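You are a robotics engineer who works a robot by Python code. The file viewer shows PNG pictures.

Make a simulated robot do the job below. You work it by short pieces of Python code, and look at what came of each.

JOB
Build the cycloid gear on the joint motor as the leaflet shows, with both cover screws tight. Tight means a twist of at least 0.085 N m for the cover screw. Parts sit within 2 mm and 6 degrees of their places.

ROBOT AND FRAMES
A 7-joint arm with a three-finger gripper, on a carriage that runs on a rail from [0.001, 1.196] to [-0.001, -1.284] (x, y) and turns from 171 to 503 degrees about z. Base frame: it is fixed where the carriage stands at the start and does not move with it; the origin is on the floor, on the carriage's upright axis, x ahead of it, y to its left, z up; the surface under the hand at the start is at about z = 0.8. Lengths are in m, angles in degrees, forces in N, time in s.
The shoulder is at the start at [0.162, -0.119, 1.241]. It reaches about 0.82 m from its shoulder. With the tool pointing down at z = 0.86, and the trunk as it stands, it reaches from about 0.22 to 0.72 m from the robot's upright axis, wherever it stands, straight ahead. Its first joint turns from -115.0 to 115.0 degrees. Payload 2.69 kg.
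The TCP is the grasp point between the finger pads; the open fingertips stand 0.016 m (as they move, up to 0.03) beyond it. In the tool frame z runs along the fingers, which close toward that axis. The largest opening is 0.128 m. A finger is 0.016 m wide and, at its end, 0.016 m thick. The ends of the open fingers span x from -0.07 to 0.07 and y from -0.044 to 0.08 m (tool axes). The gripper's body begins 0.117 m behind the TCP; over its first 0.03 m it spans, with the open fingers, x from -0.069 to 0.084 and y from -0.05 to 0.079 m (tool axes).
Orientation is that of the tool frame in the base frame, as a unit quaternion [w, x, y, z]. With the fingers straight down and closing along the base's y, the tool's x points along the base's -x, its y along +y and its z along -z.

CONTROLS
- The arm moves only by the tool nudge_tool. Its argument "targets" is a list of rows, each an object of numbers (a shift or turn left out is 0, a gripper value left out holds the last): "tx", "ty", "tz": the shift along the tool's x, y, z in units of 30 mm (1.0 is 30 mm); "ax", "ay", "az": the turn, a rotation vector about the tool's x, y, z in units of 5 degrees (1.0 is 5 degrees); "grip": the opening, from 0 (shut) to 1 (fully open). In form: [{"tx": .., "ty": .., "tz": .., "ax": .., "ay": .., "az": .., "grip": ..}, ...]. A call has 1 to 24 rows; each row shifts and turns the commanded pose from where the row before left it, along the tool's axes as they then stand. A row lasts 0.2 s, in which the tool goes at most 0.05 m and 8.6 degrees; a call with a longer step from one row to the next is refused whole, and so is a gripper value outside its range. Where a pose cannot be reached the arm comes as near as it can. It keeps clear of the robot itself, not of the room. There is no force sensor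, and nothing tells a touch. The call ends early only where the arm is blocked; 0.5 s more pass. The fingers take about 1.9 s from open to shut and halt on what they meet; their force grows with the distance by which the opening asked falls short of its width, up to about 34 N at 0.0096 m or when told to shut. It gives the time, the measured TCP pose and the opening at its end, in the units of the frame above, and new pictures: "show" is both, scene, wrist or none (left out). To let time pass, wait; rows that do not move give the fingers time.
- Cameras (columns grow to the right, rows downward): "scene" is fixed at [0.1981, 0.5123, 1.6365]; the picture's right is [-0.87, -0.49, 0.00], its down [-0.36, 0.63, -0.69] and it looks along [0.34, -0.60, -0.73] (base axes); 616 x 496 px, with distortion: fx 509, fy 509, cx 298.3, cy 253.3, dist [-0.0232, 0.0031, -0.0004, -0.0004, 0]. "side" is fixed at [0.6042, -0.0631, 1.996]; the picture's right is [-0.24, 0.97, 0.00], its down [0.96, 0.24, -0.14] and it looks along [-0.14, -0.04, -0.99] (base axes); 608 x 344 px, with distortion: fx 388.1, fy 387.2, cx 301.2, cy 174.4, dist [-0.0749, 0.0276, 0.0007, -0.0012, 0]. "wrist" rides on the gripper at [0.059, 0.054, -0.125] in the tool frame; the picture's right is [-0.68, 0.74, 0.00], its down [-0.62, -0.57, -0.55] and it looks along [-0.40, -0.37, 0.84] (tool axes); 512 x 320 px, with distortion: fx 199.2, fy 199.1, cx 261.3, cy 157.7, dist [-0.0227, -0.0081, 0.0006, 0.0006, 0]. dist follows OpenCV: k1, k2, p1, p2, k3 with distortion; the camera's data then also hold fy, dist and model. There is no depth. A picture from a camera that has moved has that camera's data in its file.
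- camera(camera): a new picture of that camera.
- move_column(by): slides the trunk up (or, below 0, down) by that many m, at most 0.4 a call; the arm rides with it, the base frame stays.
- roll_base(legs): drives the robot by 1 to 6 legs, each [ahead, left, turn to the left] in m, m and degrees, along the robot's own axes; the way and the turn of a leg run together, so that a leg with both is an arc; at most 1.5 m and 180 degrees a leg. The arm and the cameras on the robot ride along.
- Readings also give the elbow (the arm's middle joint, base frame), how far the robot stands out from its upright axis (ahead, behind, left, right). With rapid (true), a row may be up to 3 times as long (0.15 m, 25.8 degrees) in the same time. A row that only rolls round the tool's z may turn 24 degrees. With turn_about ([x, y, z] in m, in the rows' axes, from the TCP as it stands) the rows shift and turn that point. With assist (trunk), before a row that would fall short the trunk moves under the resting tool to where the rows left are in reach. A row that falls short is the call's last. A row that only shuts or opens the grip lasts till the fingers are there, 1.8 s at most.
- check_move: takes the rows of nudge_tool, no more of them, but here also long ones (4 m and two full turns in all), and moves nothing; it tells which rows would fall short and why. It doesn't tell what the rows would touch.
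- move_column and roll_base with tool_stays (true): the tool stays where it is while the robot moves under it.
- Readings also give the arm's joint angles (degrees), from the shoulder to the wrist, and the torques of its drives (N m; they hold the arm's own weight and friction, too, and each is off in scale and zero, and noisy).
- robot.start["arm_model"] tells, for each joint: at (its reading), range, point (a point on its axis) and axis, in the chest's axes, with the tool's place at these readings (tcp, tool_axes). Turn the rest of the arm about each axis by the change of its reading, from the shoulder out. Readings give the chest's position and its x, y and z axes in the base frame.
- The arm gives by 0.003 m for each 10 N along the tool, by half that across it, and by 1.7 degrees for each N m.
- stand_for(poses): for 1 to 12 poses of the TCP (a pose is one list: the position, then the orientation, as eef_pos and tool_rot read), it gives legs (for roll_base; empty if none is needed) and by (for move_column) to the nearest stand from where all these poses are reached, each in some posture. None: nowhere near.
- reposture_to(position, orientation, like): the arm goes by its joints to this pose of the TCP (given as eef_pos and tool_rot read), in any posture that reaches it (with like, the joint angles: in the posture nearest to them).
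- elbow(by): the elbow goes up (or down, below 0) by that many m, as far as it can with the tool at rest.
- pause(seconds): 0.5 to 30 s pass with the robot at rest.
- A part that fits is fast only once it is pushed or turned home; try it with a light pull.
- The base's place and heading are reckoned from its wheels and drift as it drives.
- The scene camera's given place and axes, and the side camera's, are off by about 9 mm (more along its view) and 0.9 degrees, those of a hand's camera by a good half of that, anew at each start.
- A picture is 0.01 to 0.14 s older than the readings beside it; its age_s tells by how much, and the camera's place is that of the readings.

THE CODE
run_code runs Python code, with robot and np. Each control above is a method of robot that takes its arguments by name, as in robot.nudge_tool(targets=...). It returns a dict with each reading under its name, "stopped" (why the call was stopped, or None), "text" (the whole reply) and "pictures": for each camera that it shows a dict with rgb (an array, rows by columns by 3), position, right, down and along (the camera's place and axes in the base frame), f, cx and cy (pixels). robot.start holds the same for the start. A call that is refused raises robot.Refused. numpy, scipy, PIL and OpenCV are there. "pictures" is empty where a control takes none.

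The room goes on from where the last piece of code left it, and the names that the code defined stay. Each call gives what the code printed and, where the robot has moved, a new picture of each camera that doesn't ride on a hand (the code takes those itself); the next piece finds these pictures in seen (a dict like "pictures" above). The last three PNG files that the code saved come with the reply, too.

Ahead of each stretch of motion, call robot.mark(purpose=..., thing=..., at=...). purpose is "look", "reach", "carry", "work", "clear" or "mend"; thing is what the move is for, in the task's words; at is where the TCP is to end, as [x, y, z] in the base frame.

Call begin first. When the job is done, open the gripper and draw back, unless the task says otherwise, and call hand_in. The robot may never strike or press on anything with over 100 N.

Request:
begin()

```text
The code runs in /workdir/runs/start0.
time_s: 0.0
eef_pos: [0.3266, -0.3773, 1.1773]
tool_rot: [0.001, 0.0, 1.0, 0.0]
finger_gap: 0.1279
joint angles: [49.5, 7.9, 9.9, 108.7, -20.1, 72.3, -77.4]
joint torques: [-0.09, -0.5, -12.36, -4.2, -0.1, 0.02, -0.05]
elbow: [0.2056, -0.1907, 1.5352]
trunk travel left (down, up): [-0.878, 0.112]
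robot x, y, heading: [-0.0013, -0.0004, -0.4]
stands out: [0.407, 0.218, 1.406, 1.494]
chest position: [0.0014, 0.0002, 1.2601]
chest axes: [[1.0, 0.0, 0.0], [0.0, 1.0, 0.0], [0.0, 0.0, 1.0]]
at 0 s; pictures: scene, side
```

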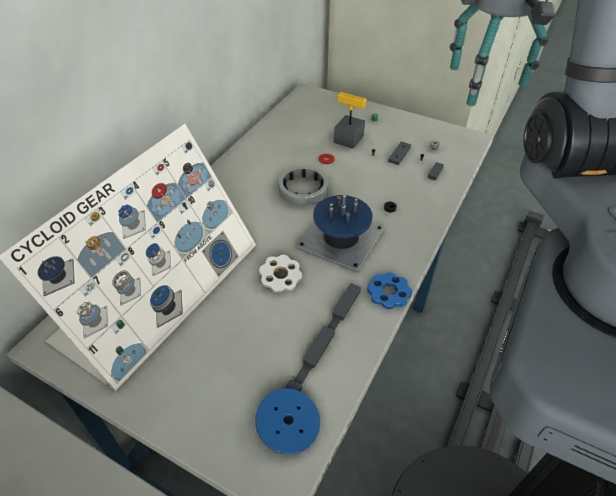

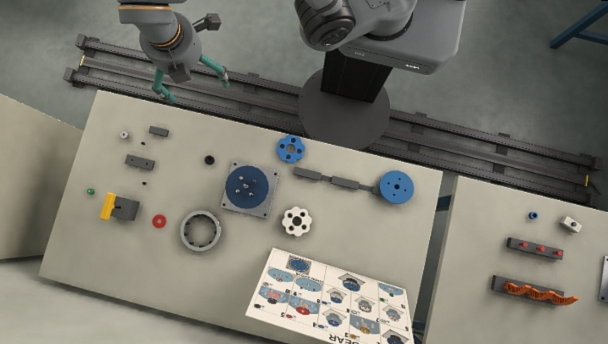

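```python
import numpy as np, cv2, json
from PIL import Image
print(robot.start.keys())
for k,v in robot.start.items():
    if k!='pictures': print(k, v)
for k,v in robot.start['pictures'].items():
    print(k, {a:(b if a!='rgb' else b.shape) for a,b in v.items()})
P=robot.start['pictures']
def crop(img,box,s,name):
    im=Image.fromarray(img).crop(box)
    im=im.resize((int(im.width*s),int(im.height*s)),Image.LANCZOS); im.save(name)
crop(P['scene']['rgb'],(0,110,270,400),4,'a.png')
crop(P['scene']['rgb'],(240,80,460,320),5,'b.png')
crop(P['side']['rgb'],(70,110,430,344),4,'c.png')
```

```text
dict_keys(['stopped', 'text', 'time_s', 'eef_pos', 'tool_rot', 'finger_gap', 'joint angles', 'joint torques', 'elbow', 'trunk travel left (down, up)', 'robot x, y, heading', 'stands out', 'chest position', 'chest axes', 'pictures', 'arm_model'])
stopped None
text time_s: 0.0
eef_pos: [0.3266, -0.3773, 1.1773]
tool_rot: [0.001, 0.0, 1.0, 0.0]
finger_gap: 0.1279
joint angles: [49.5, 7.9, 9.9, 108.7, -20.1, 72.3, -77.4]
joint torques: [-0.09, -0.5, -12.36, -4.2, -0.1, 0.02, -0.05]
elbow: [0.2056, -0.1907, 1.5352]
trunk travel left (down, up): [-0.878, 0.112]
robot x, y, heading: [-0.0013, -0.0004, -0.4]
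stands out: [0.407, 0.218, 1.406, 1.494]
chest position: [0.0014, 0.0002, 1.2601]
chest axes: [[1.0, 0.0, 0.0], [0.0, 1.0, 0.0], [0.0, 0.0, 1.0]]
time_s 0.0
eef_pos [0.3266, -0.3773, 1.1773]
tool_rot [0.001, 0.0, 1.0, 0.0]
finger_gap 0.1279
joint angles [49.5, 7.9, 9.9, 108.7, -20.1, 72.3, -77.4]
joint torques [-0.09, -0.5, -12.36, -4.2, -0.1, 0.02, -0.05]
elbow [0.2056, -0.1907, 1.5352]
trunk travel left (down, up) [-0.878, 0.112]
robot x, y, heading [-0.0013, -0.0004, -0.4]
stands out [0.407, 0.218, 1.406, 1.494]
chest position [0.0014, 0.0002, 1.2601]
chest axes [[1.0, 0.0, 0.0], [0.0, 1.0, 0.0], [0.0, 0.0, 1.0]]
arm_model {'at': [49.46, 7.92, 9.91, 108.66, -20.06, 72.28, -77.44], 'range': [[-112.0, 112.0], [-135.0, 135.0], [-18.0, 155.0], [2.0, 147.0], [-164.0, 164.0], [-164.0, 164.0], [-172.0, 172.0]], 'point': [[0.06, 0.0, -0.1], [0.162, -0.1193, -0.02], [0.162, -0.1193, 0.0], [0.2074, -0.1901, 0.2769], [0.2517, -0.2594, 0.272], [0.3268, -0.3766, 0.1962], [0.3268, -0.3767, 0.1262]], 'axis': [[0.0, 0.0, -1.0], [0.0, 0.0, -1.0], [0.8423, 0.5391, 0.0], [0.8423, 0.5391, 0.0], [0.4734, -0.7397, -0.4783], [0.8453, 0.1882, -0.5001], [0.0001, 0.0, -1.0]], 'slides': [False, False, False, False, False, False, False], 'tcp': [0.3268, -0.3767, -0.0838], 'tool_axes': [[-1.0, 0.0001, -0.0001], [0.0001, 1.0, 0.0], [0.0001, 0.0, -1.0]]}
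scene {'position': array([0.1981, 0.5123, 1.6365]), 'right': array([-0.8718, -0.4898,  0.    ]), 'down': array([-0.3555,  0.6329, -0.6878]), 'along': array([ 0.3369, -0.5996, -0.7259]), 'f': 509.0, 'cx': 298.3, 'cy': 253.3, 'fy': 509.0, 'dist': array([-0.0232,  0.0031, -0.0004, -0.0004,  0.    ]), 'model': 'radial', 'age_s': 0.12, 'rgb': (496, 616, 3)}
wrist {'position': array([ 0.2678, -0.3222,  1.3033]), 'right': array([0.6768, 0.7361, 0.0013]), 'down': array([ 0.6146, -0.5659,  0.5496]), 'along': array([ 0.4053, -0.3712, -0.8354]), 'f': 199.2, 'cx': 261.3, 'cy': 157.7, 'fy': 199.1, 'dist': array([-0.0227, -0.0081,  0.0006,  0.0006,  0.    ]), 'model': 'radial', 'age_s': 0.043, 'rgb': (320, 512, 3)}
side {'position': array([ 0.6042, -0.0631,  1.996 ]), 'right': array([-0.2438,  0.9698,  0.    ]), 'down': array([ 0.9597,  0.2412, -0.1443]), 'along': array([-0.1399, -0.0352, -0.9895]), 'f': 388.1, 'cx': 301.2, 'cy': 174.4, 'fy': 387.2, 'dist': array([-0.0749,  0.0276,  0.0007, -0.0012,  0.    ]), 'model': 'radial', 'age_s': 0.118, 'rgb': (344, 608, 3)}
at 0 s; pictures: a.png, b.png, c.png
```

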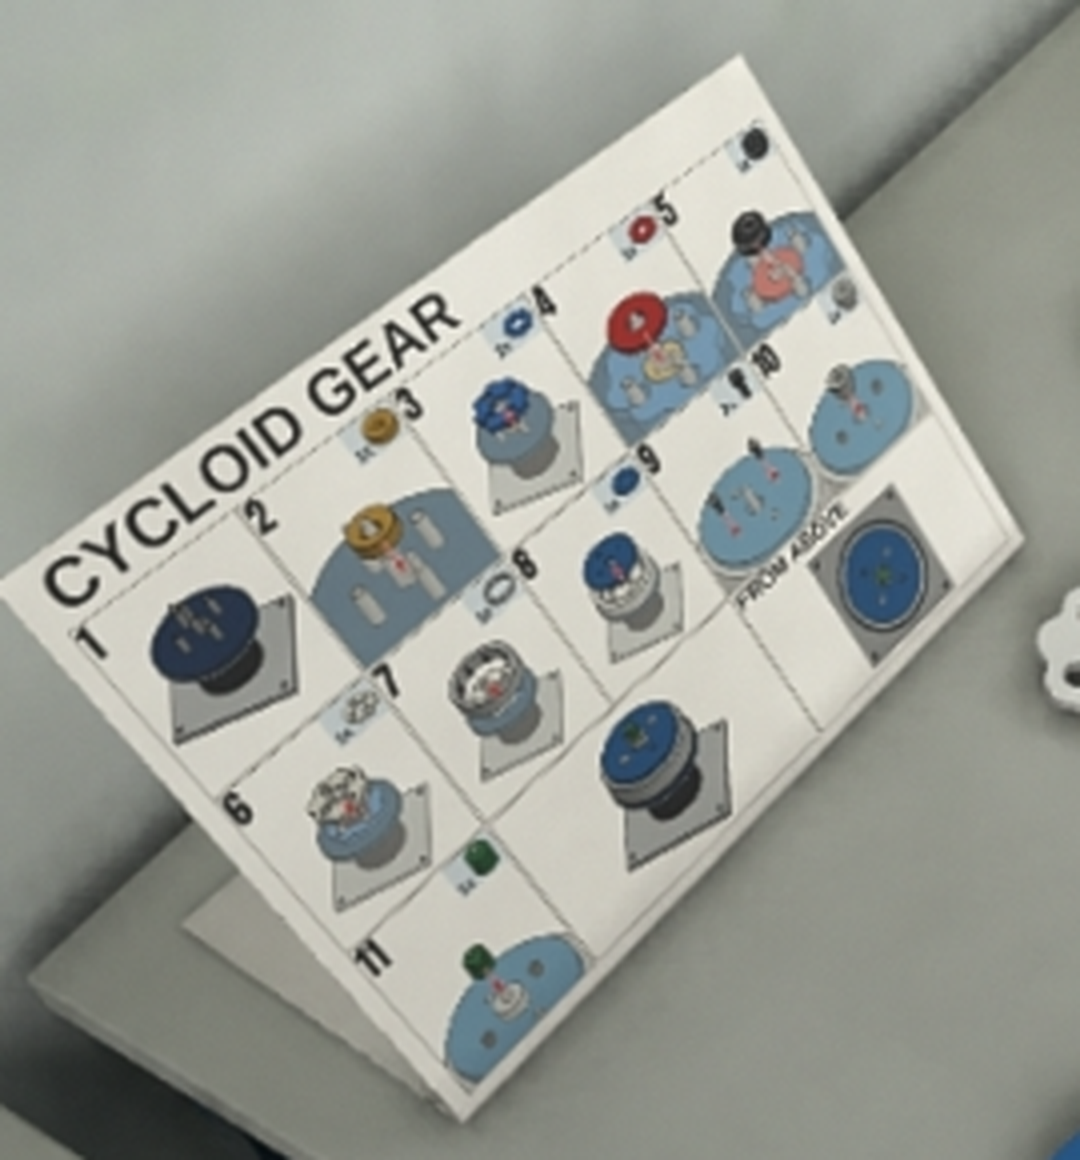

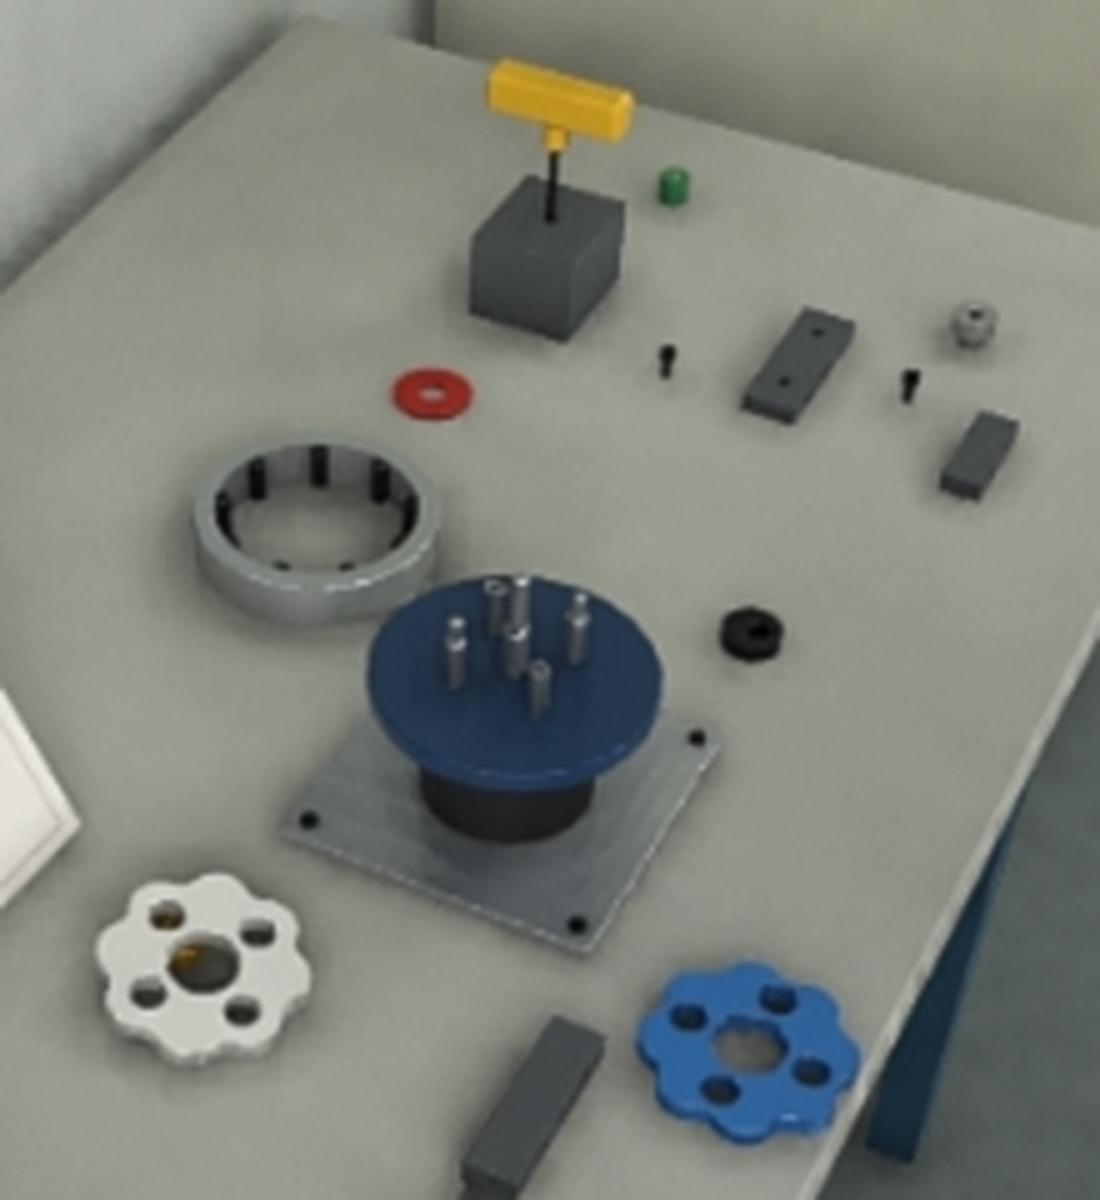

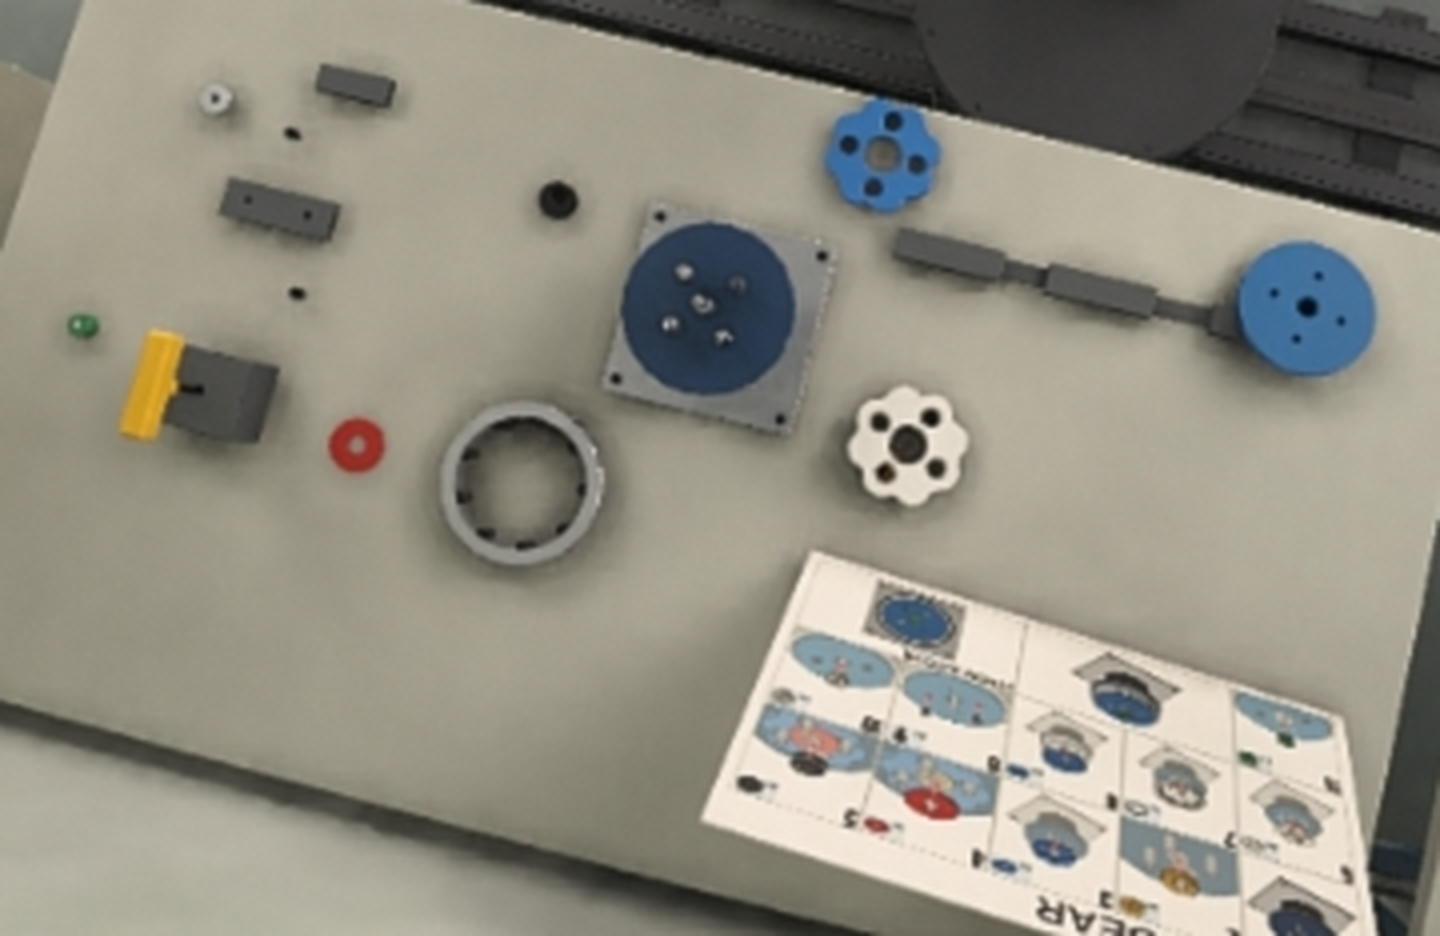

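```python
ims={}
for c in ['scene','side','wrist']:
    L=[]
    for i in range(6):
        r=robot.camera(camera=c)
        L.append(r['pictures'][c]['rgb'].astype(float))
    L=np.array(L); print(c, L.std(0).mean(), r['time_s'] if 'time_s' in r else None)
    ims[c]=L.mean(0)
print(r.keys(), r['text'])
crop(ims['wrist'].astype(np.uint8),(0,0,512,320),3,'a.png')
```

```text
scene 0.6638787204248371 None
side 0.66373486991043 None
wrist 3.377081627740257 None
dict_keys(['stopped', 'text', 'taken', 'pictures']) taken
at 0 s; pictures: a.png
```

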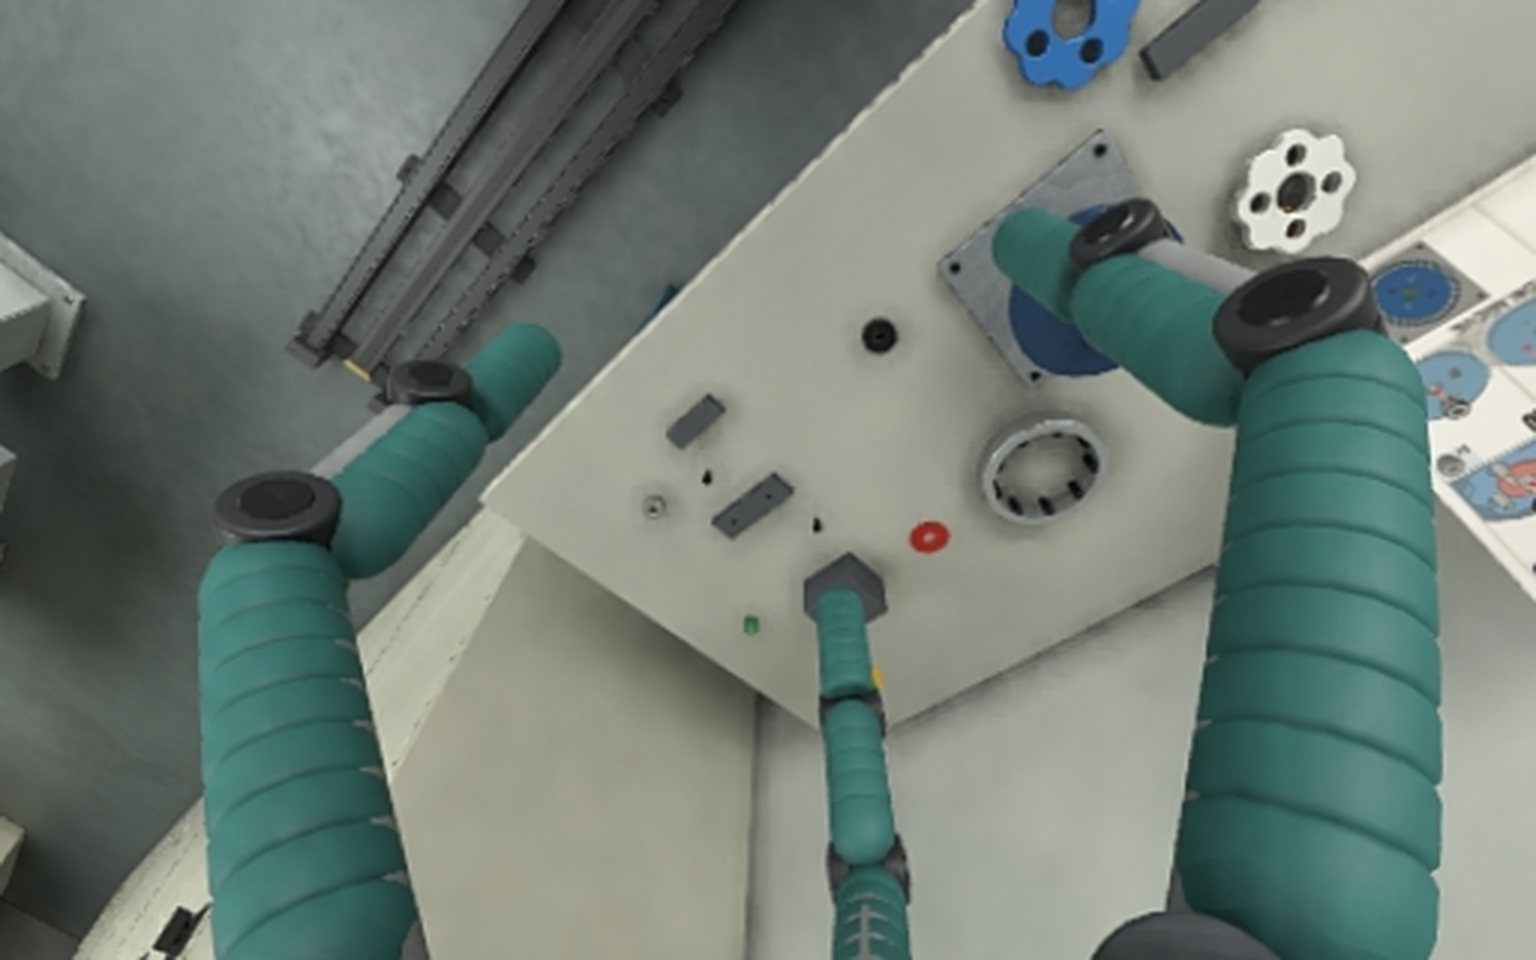

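```python
def snap(c,n=12):
    L=[]
    for i in range(n):
        p=robot.camera(camera=c)['pictures'][c]
        L.append(p['rgb'].astype(np.float32))
    q=dict(p); q['rgb']=np.mean(L,0)
    return q
S0=snap('scene',16); D0=snap('side',16); W0=snap('wrist',24)
def u8(a): return np.clip(a+0.5,0,255).astype(np.uint8)
def show(img,box,s,name,gamma=1.0,grid=0):
    x0,y0,x1,y1=box
    M=np.array([[s,0,(-x0+0.5)*s-0.5],[0,s,(-y0+0.5)*s-0.5]],float)
    o=cv2.warpAffine(np.asarray(img,np.float32),M,(int((x1-x0)*s),int((y1-y0)*s)),flags=cv2.INTER_CUBIC)
    o=u8(255*(np.clip(o,0,255)/255)**gamma)
    if grid:
        o=np.ascontiguousarray(o)
        for x in range(int(np.ceil(x0/grid))*grid,x1,grid):
            X=int(round((x-x0+0.5)*s-0.5)); cv2.line(o,(X,0),(X,8),(255,0,0),1); cv2.putText(o,str(x),(X+2,20),0,0.4,(255,0,0),1)
        for y in range(int(np.ceil(y0/grid))*grid,y1,grid):
            Y=int(round((y-y0+0.5)*s-0.5)); cv2.line(o,(0,Y),(8,Y),(255,0,0),1); cv2.putText(o,str(y),(10,Y+4),0,0.4,(255,0,0),1)
    if name: Image.fromarray(o).save(name)
    return o
src=np.float32([[-1,254.5],[185,123.5],[256,245],[116,390]])
W,H=1600,1130
dst=np.float32([[0,0],[W,0],[W,H],[0,H]])
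Hm=cv2.getPerspectiveTransform(src,dst)
o=cv2.warpPerspective(S0['rgb'],Hm,(W,H),flags=cv2.INTER_CUBIC)
Image.fromarray(u8(o)).save('a.png')
show(S0['rgb'],(295,180,395,275),12,'b.png',0.7,10)
show(D0['rgb'],(210,150,330,245),12,'c.png',0.7,10)
```

```text
at 0 s; pictures: a.png, b.png, c.png
```

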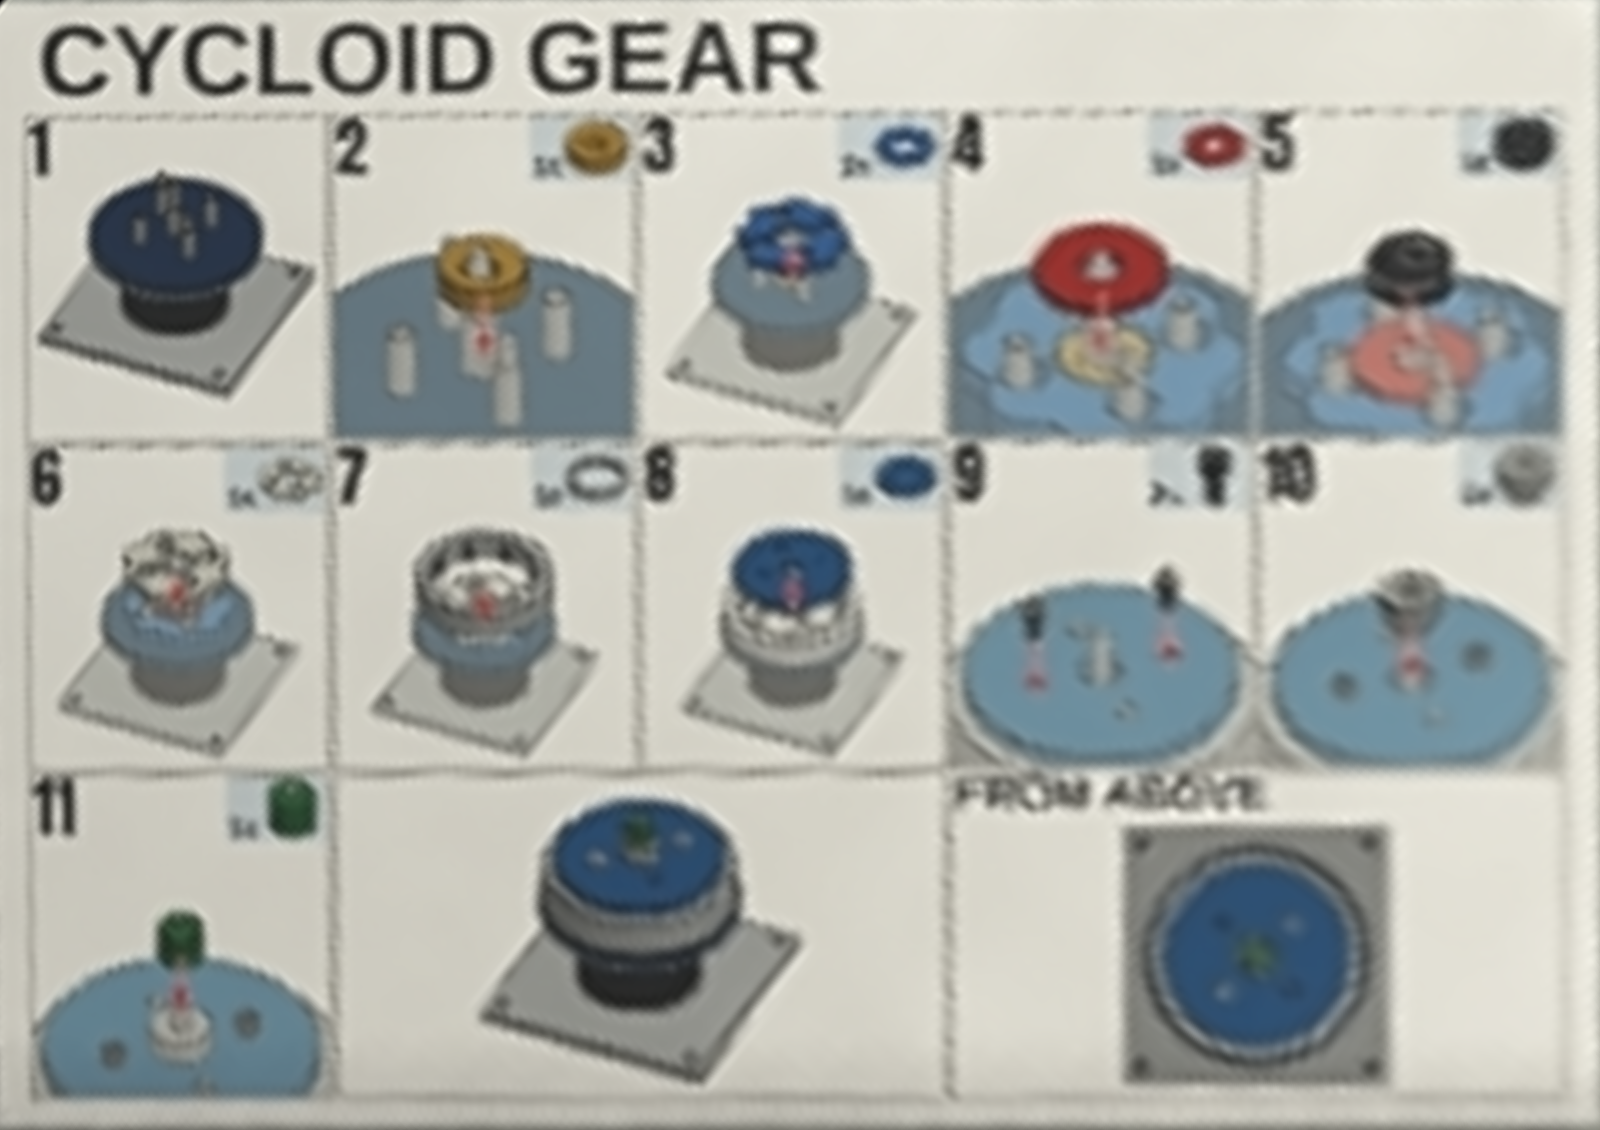

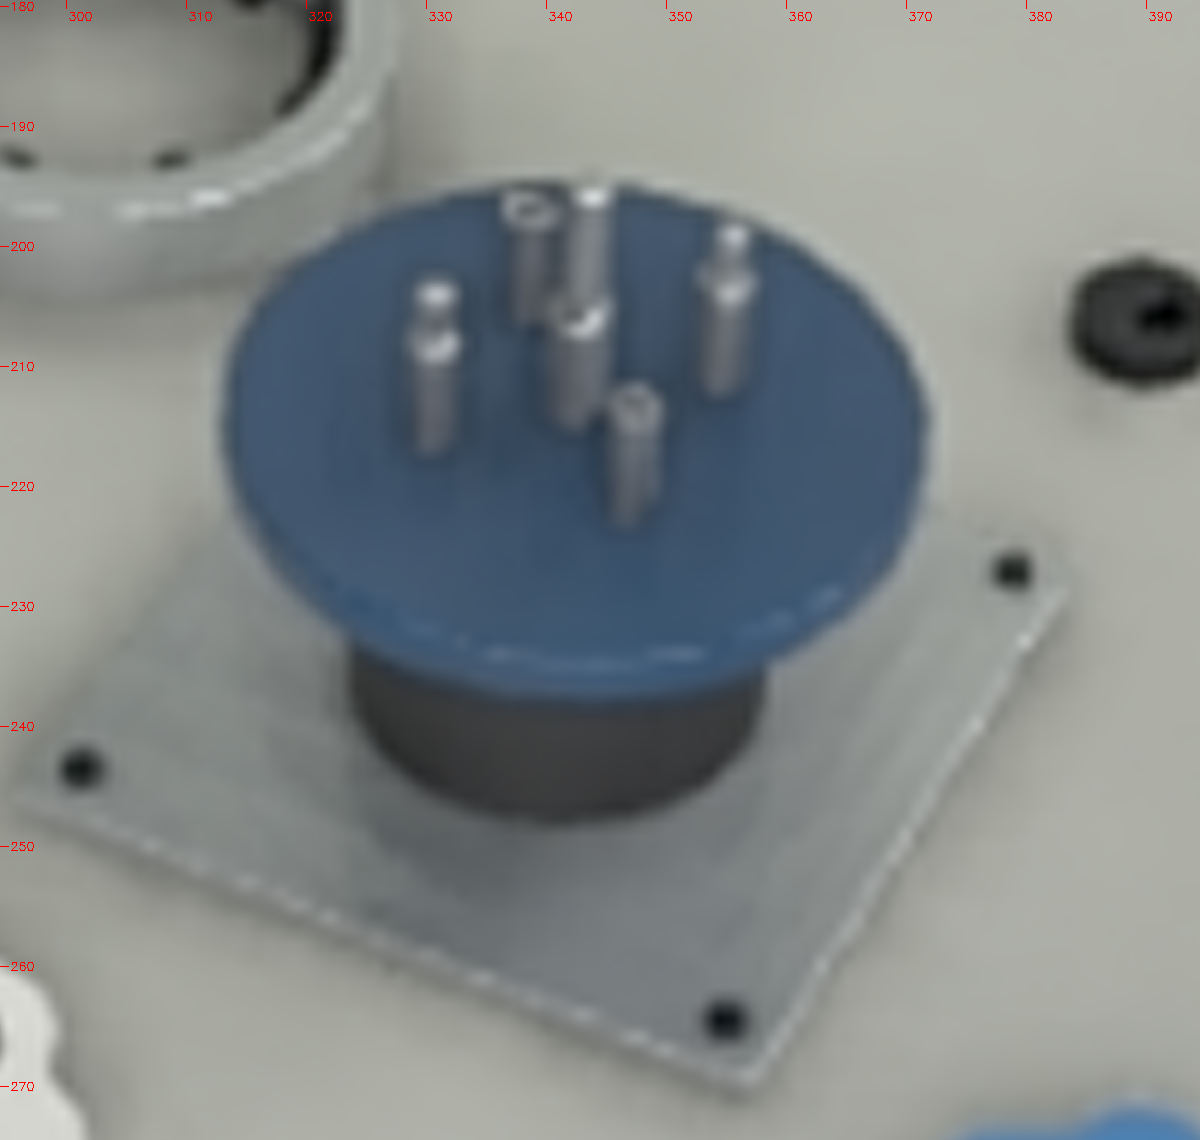

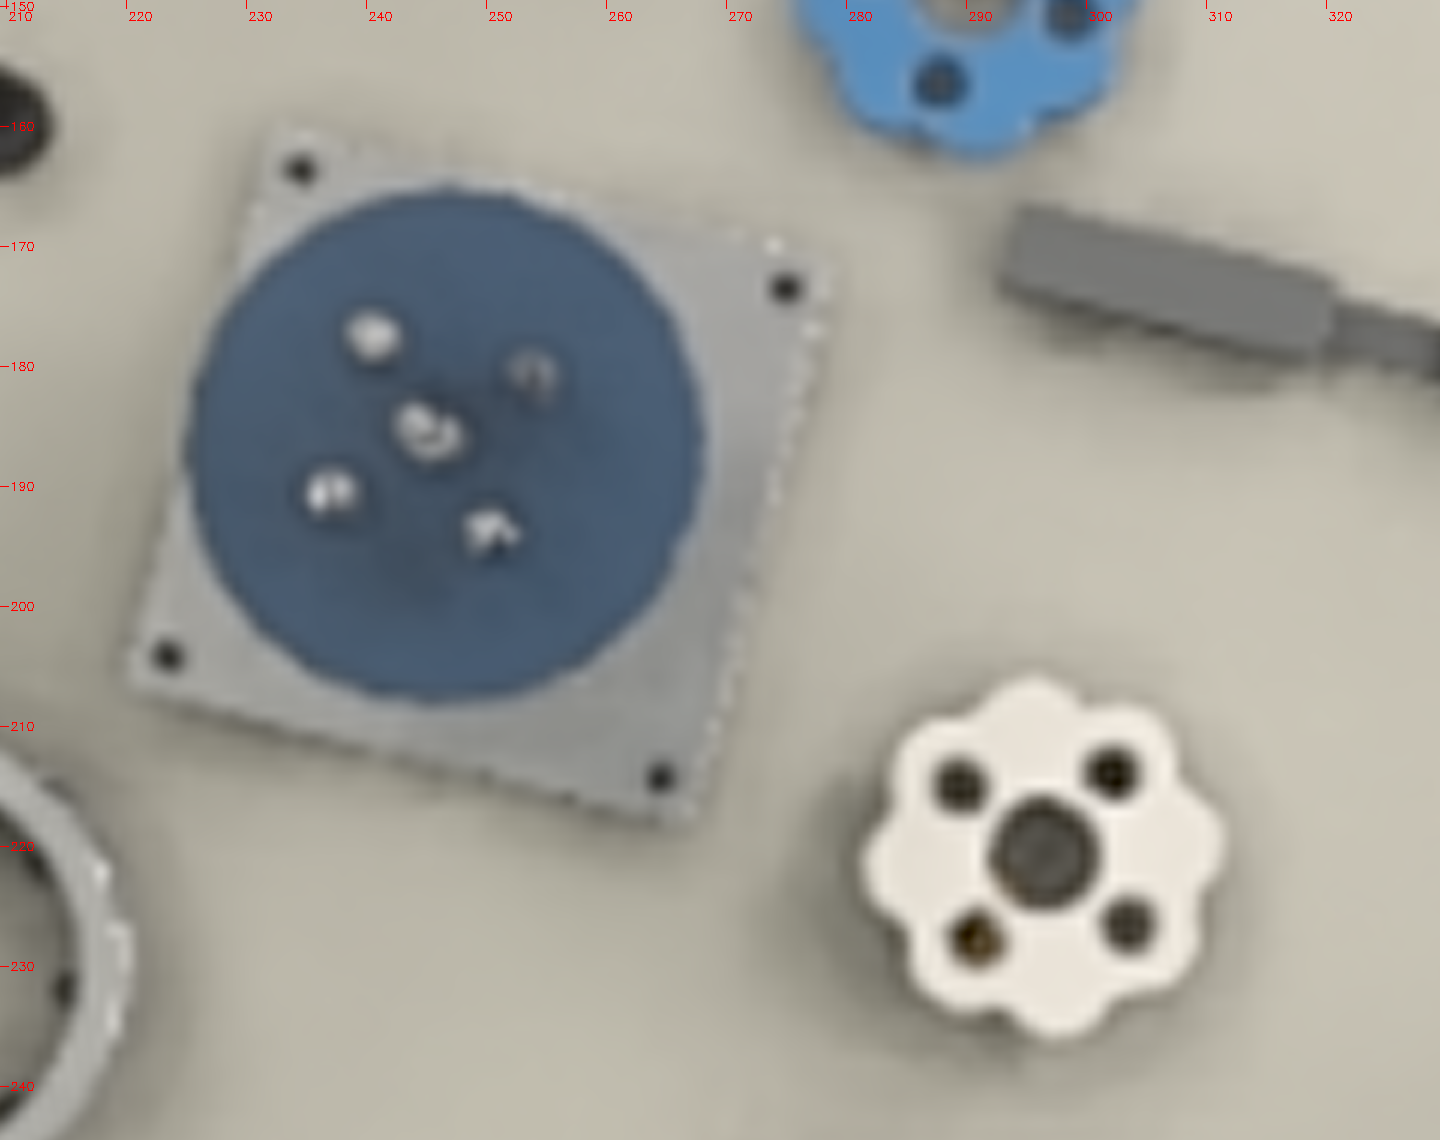

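```python
show(S0['rgb'],(245,240,345,310),14,'a.png',0.7,10)
show(S0['rgb'],(325,85,455,190),11,'b.png',0.7,10)
show(S0['rgb'],(240,260,425,465),6,'c.png',0.7,10)
```

```text
at 0 s; pictures: a.png, b.png, c.png
```

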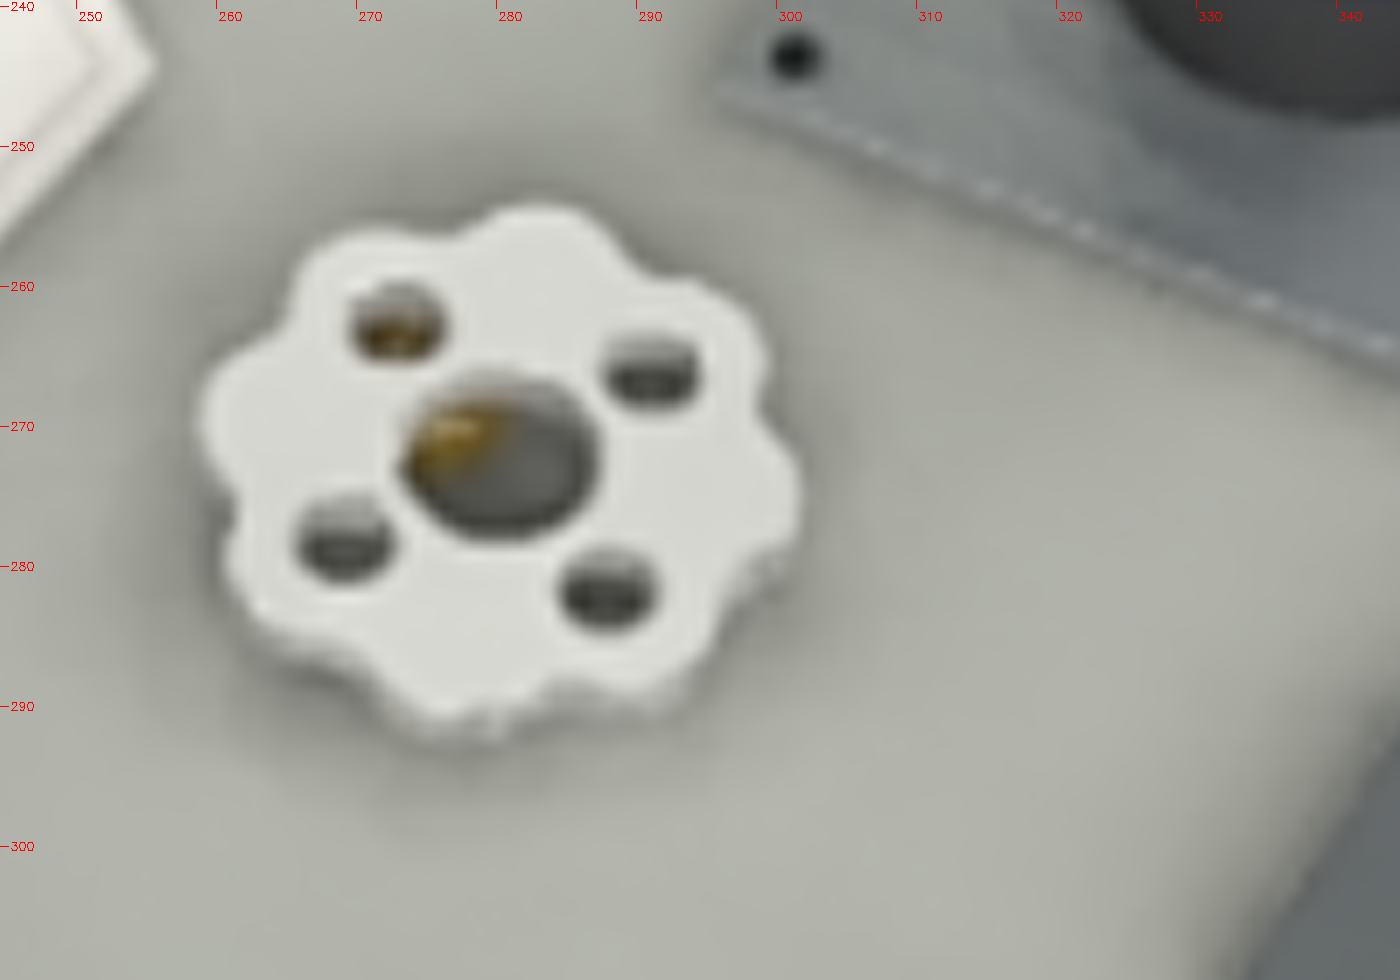

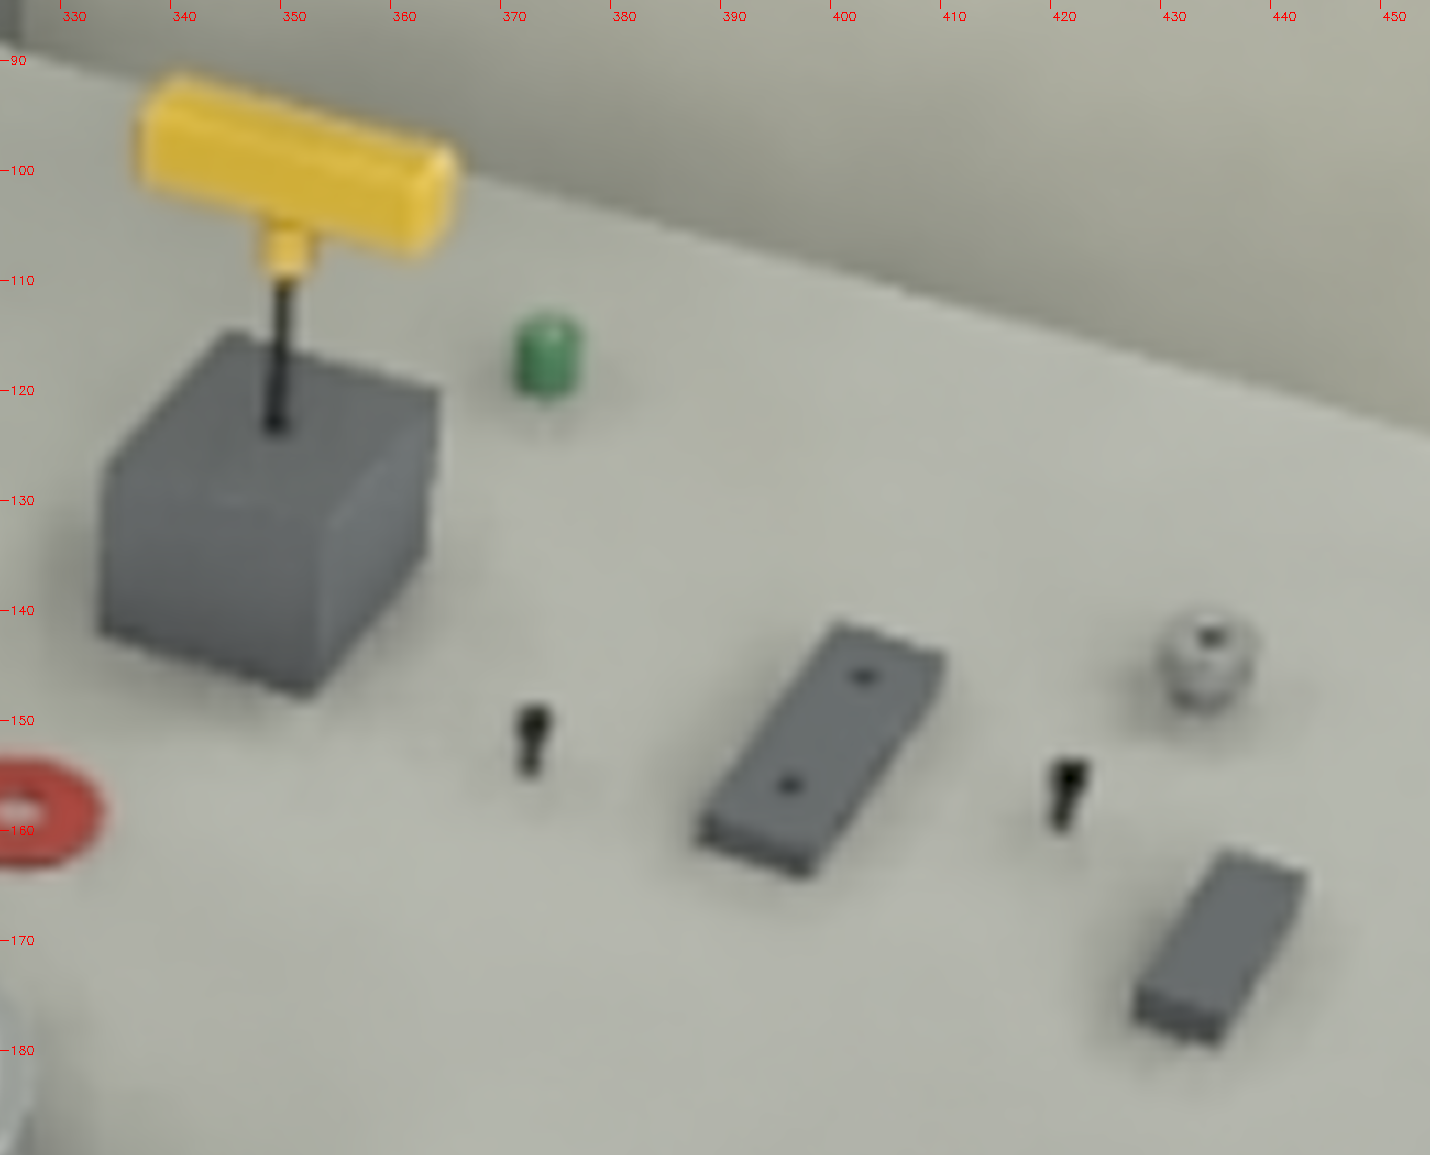

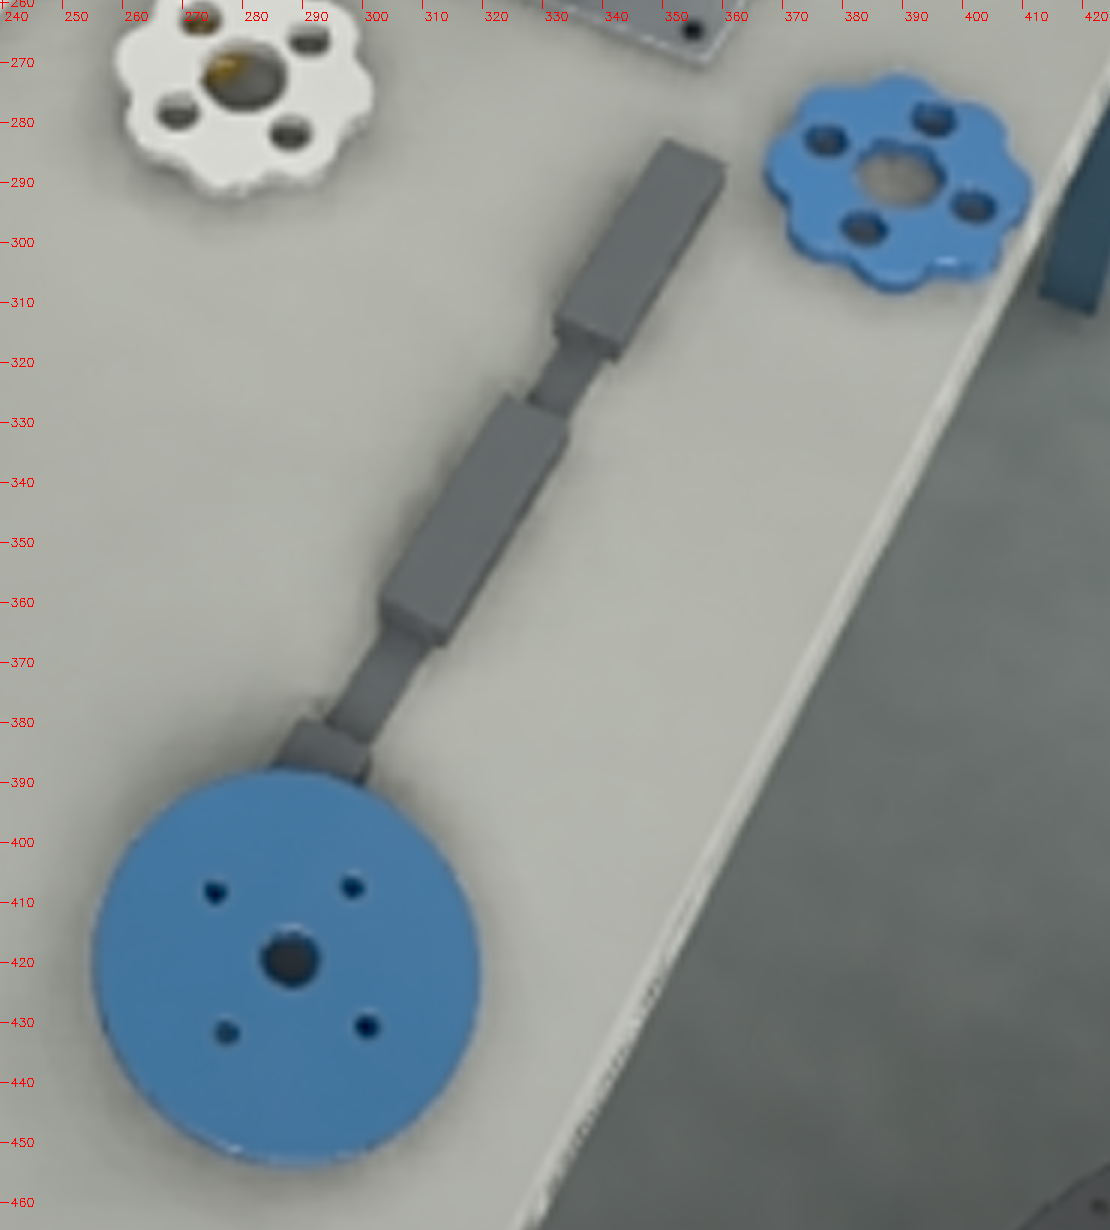

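```python
show(D0['rgb'],(80,115,230,260),9,'a.png',0.7,10)
show(D0['rgb'],(270,125,425,245),9,'b.png',0.7,10)
show(W0['rgb'],(200,0,460,220),6,'c.png',0.8,10)
```

```text
at 0 s; pictures: a.png, b.png, c.png
```

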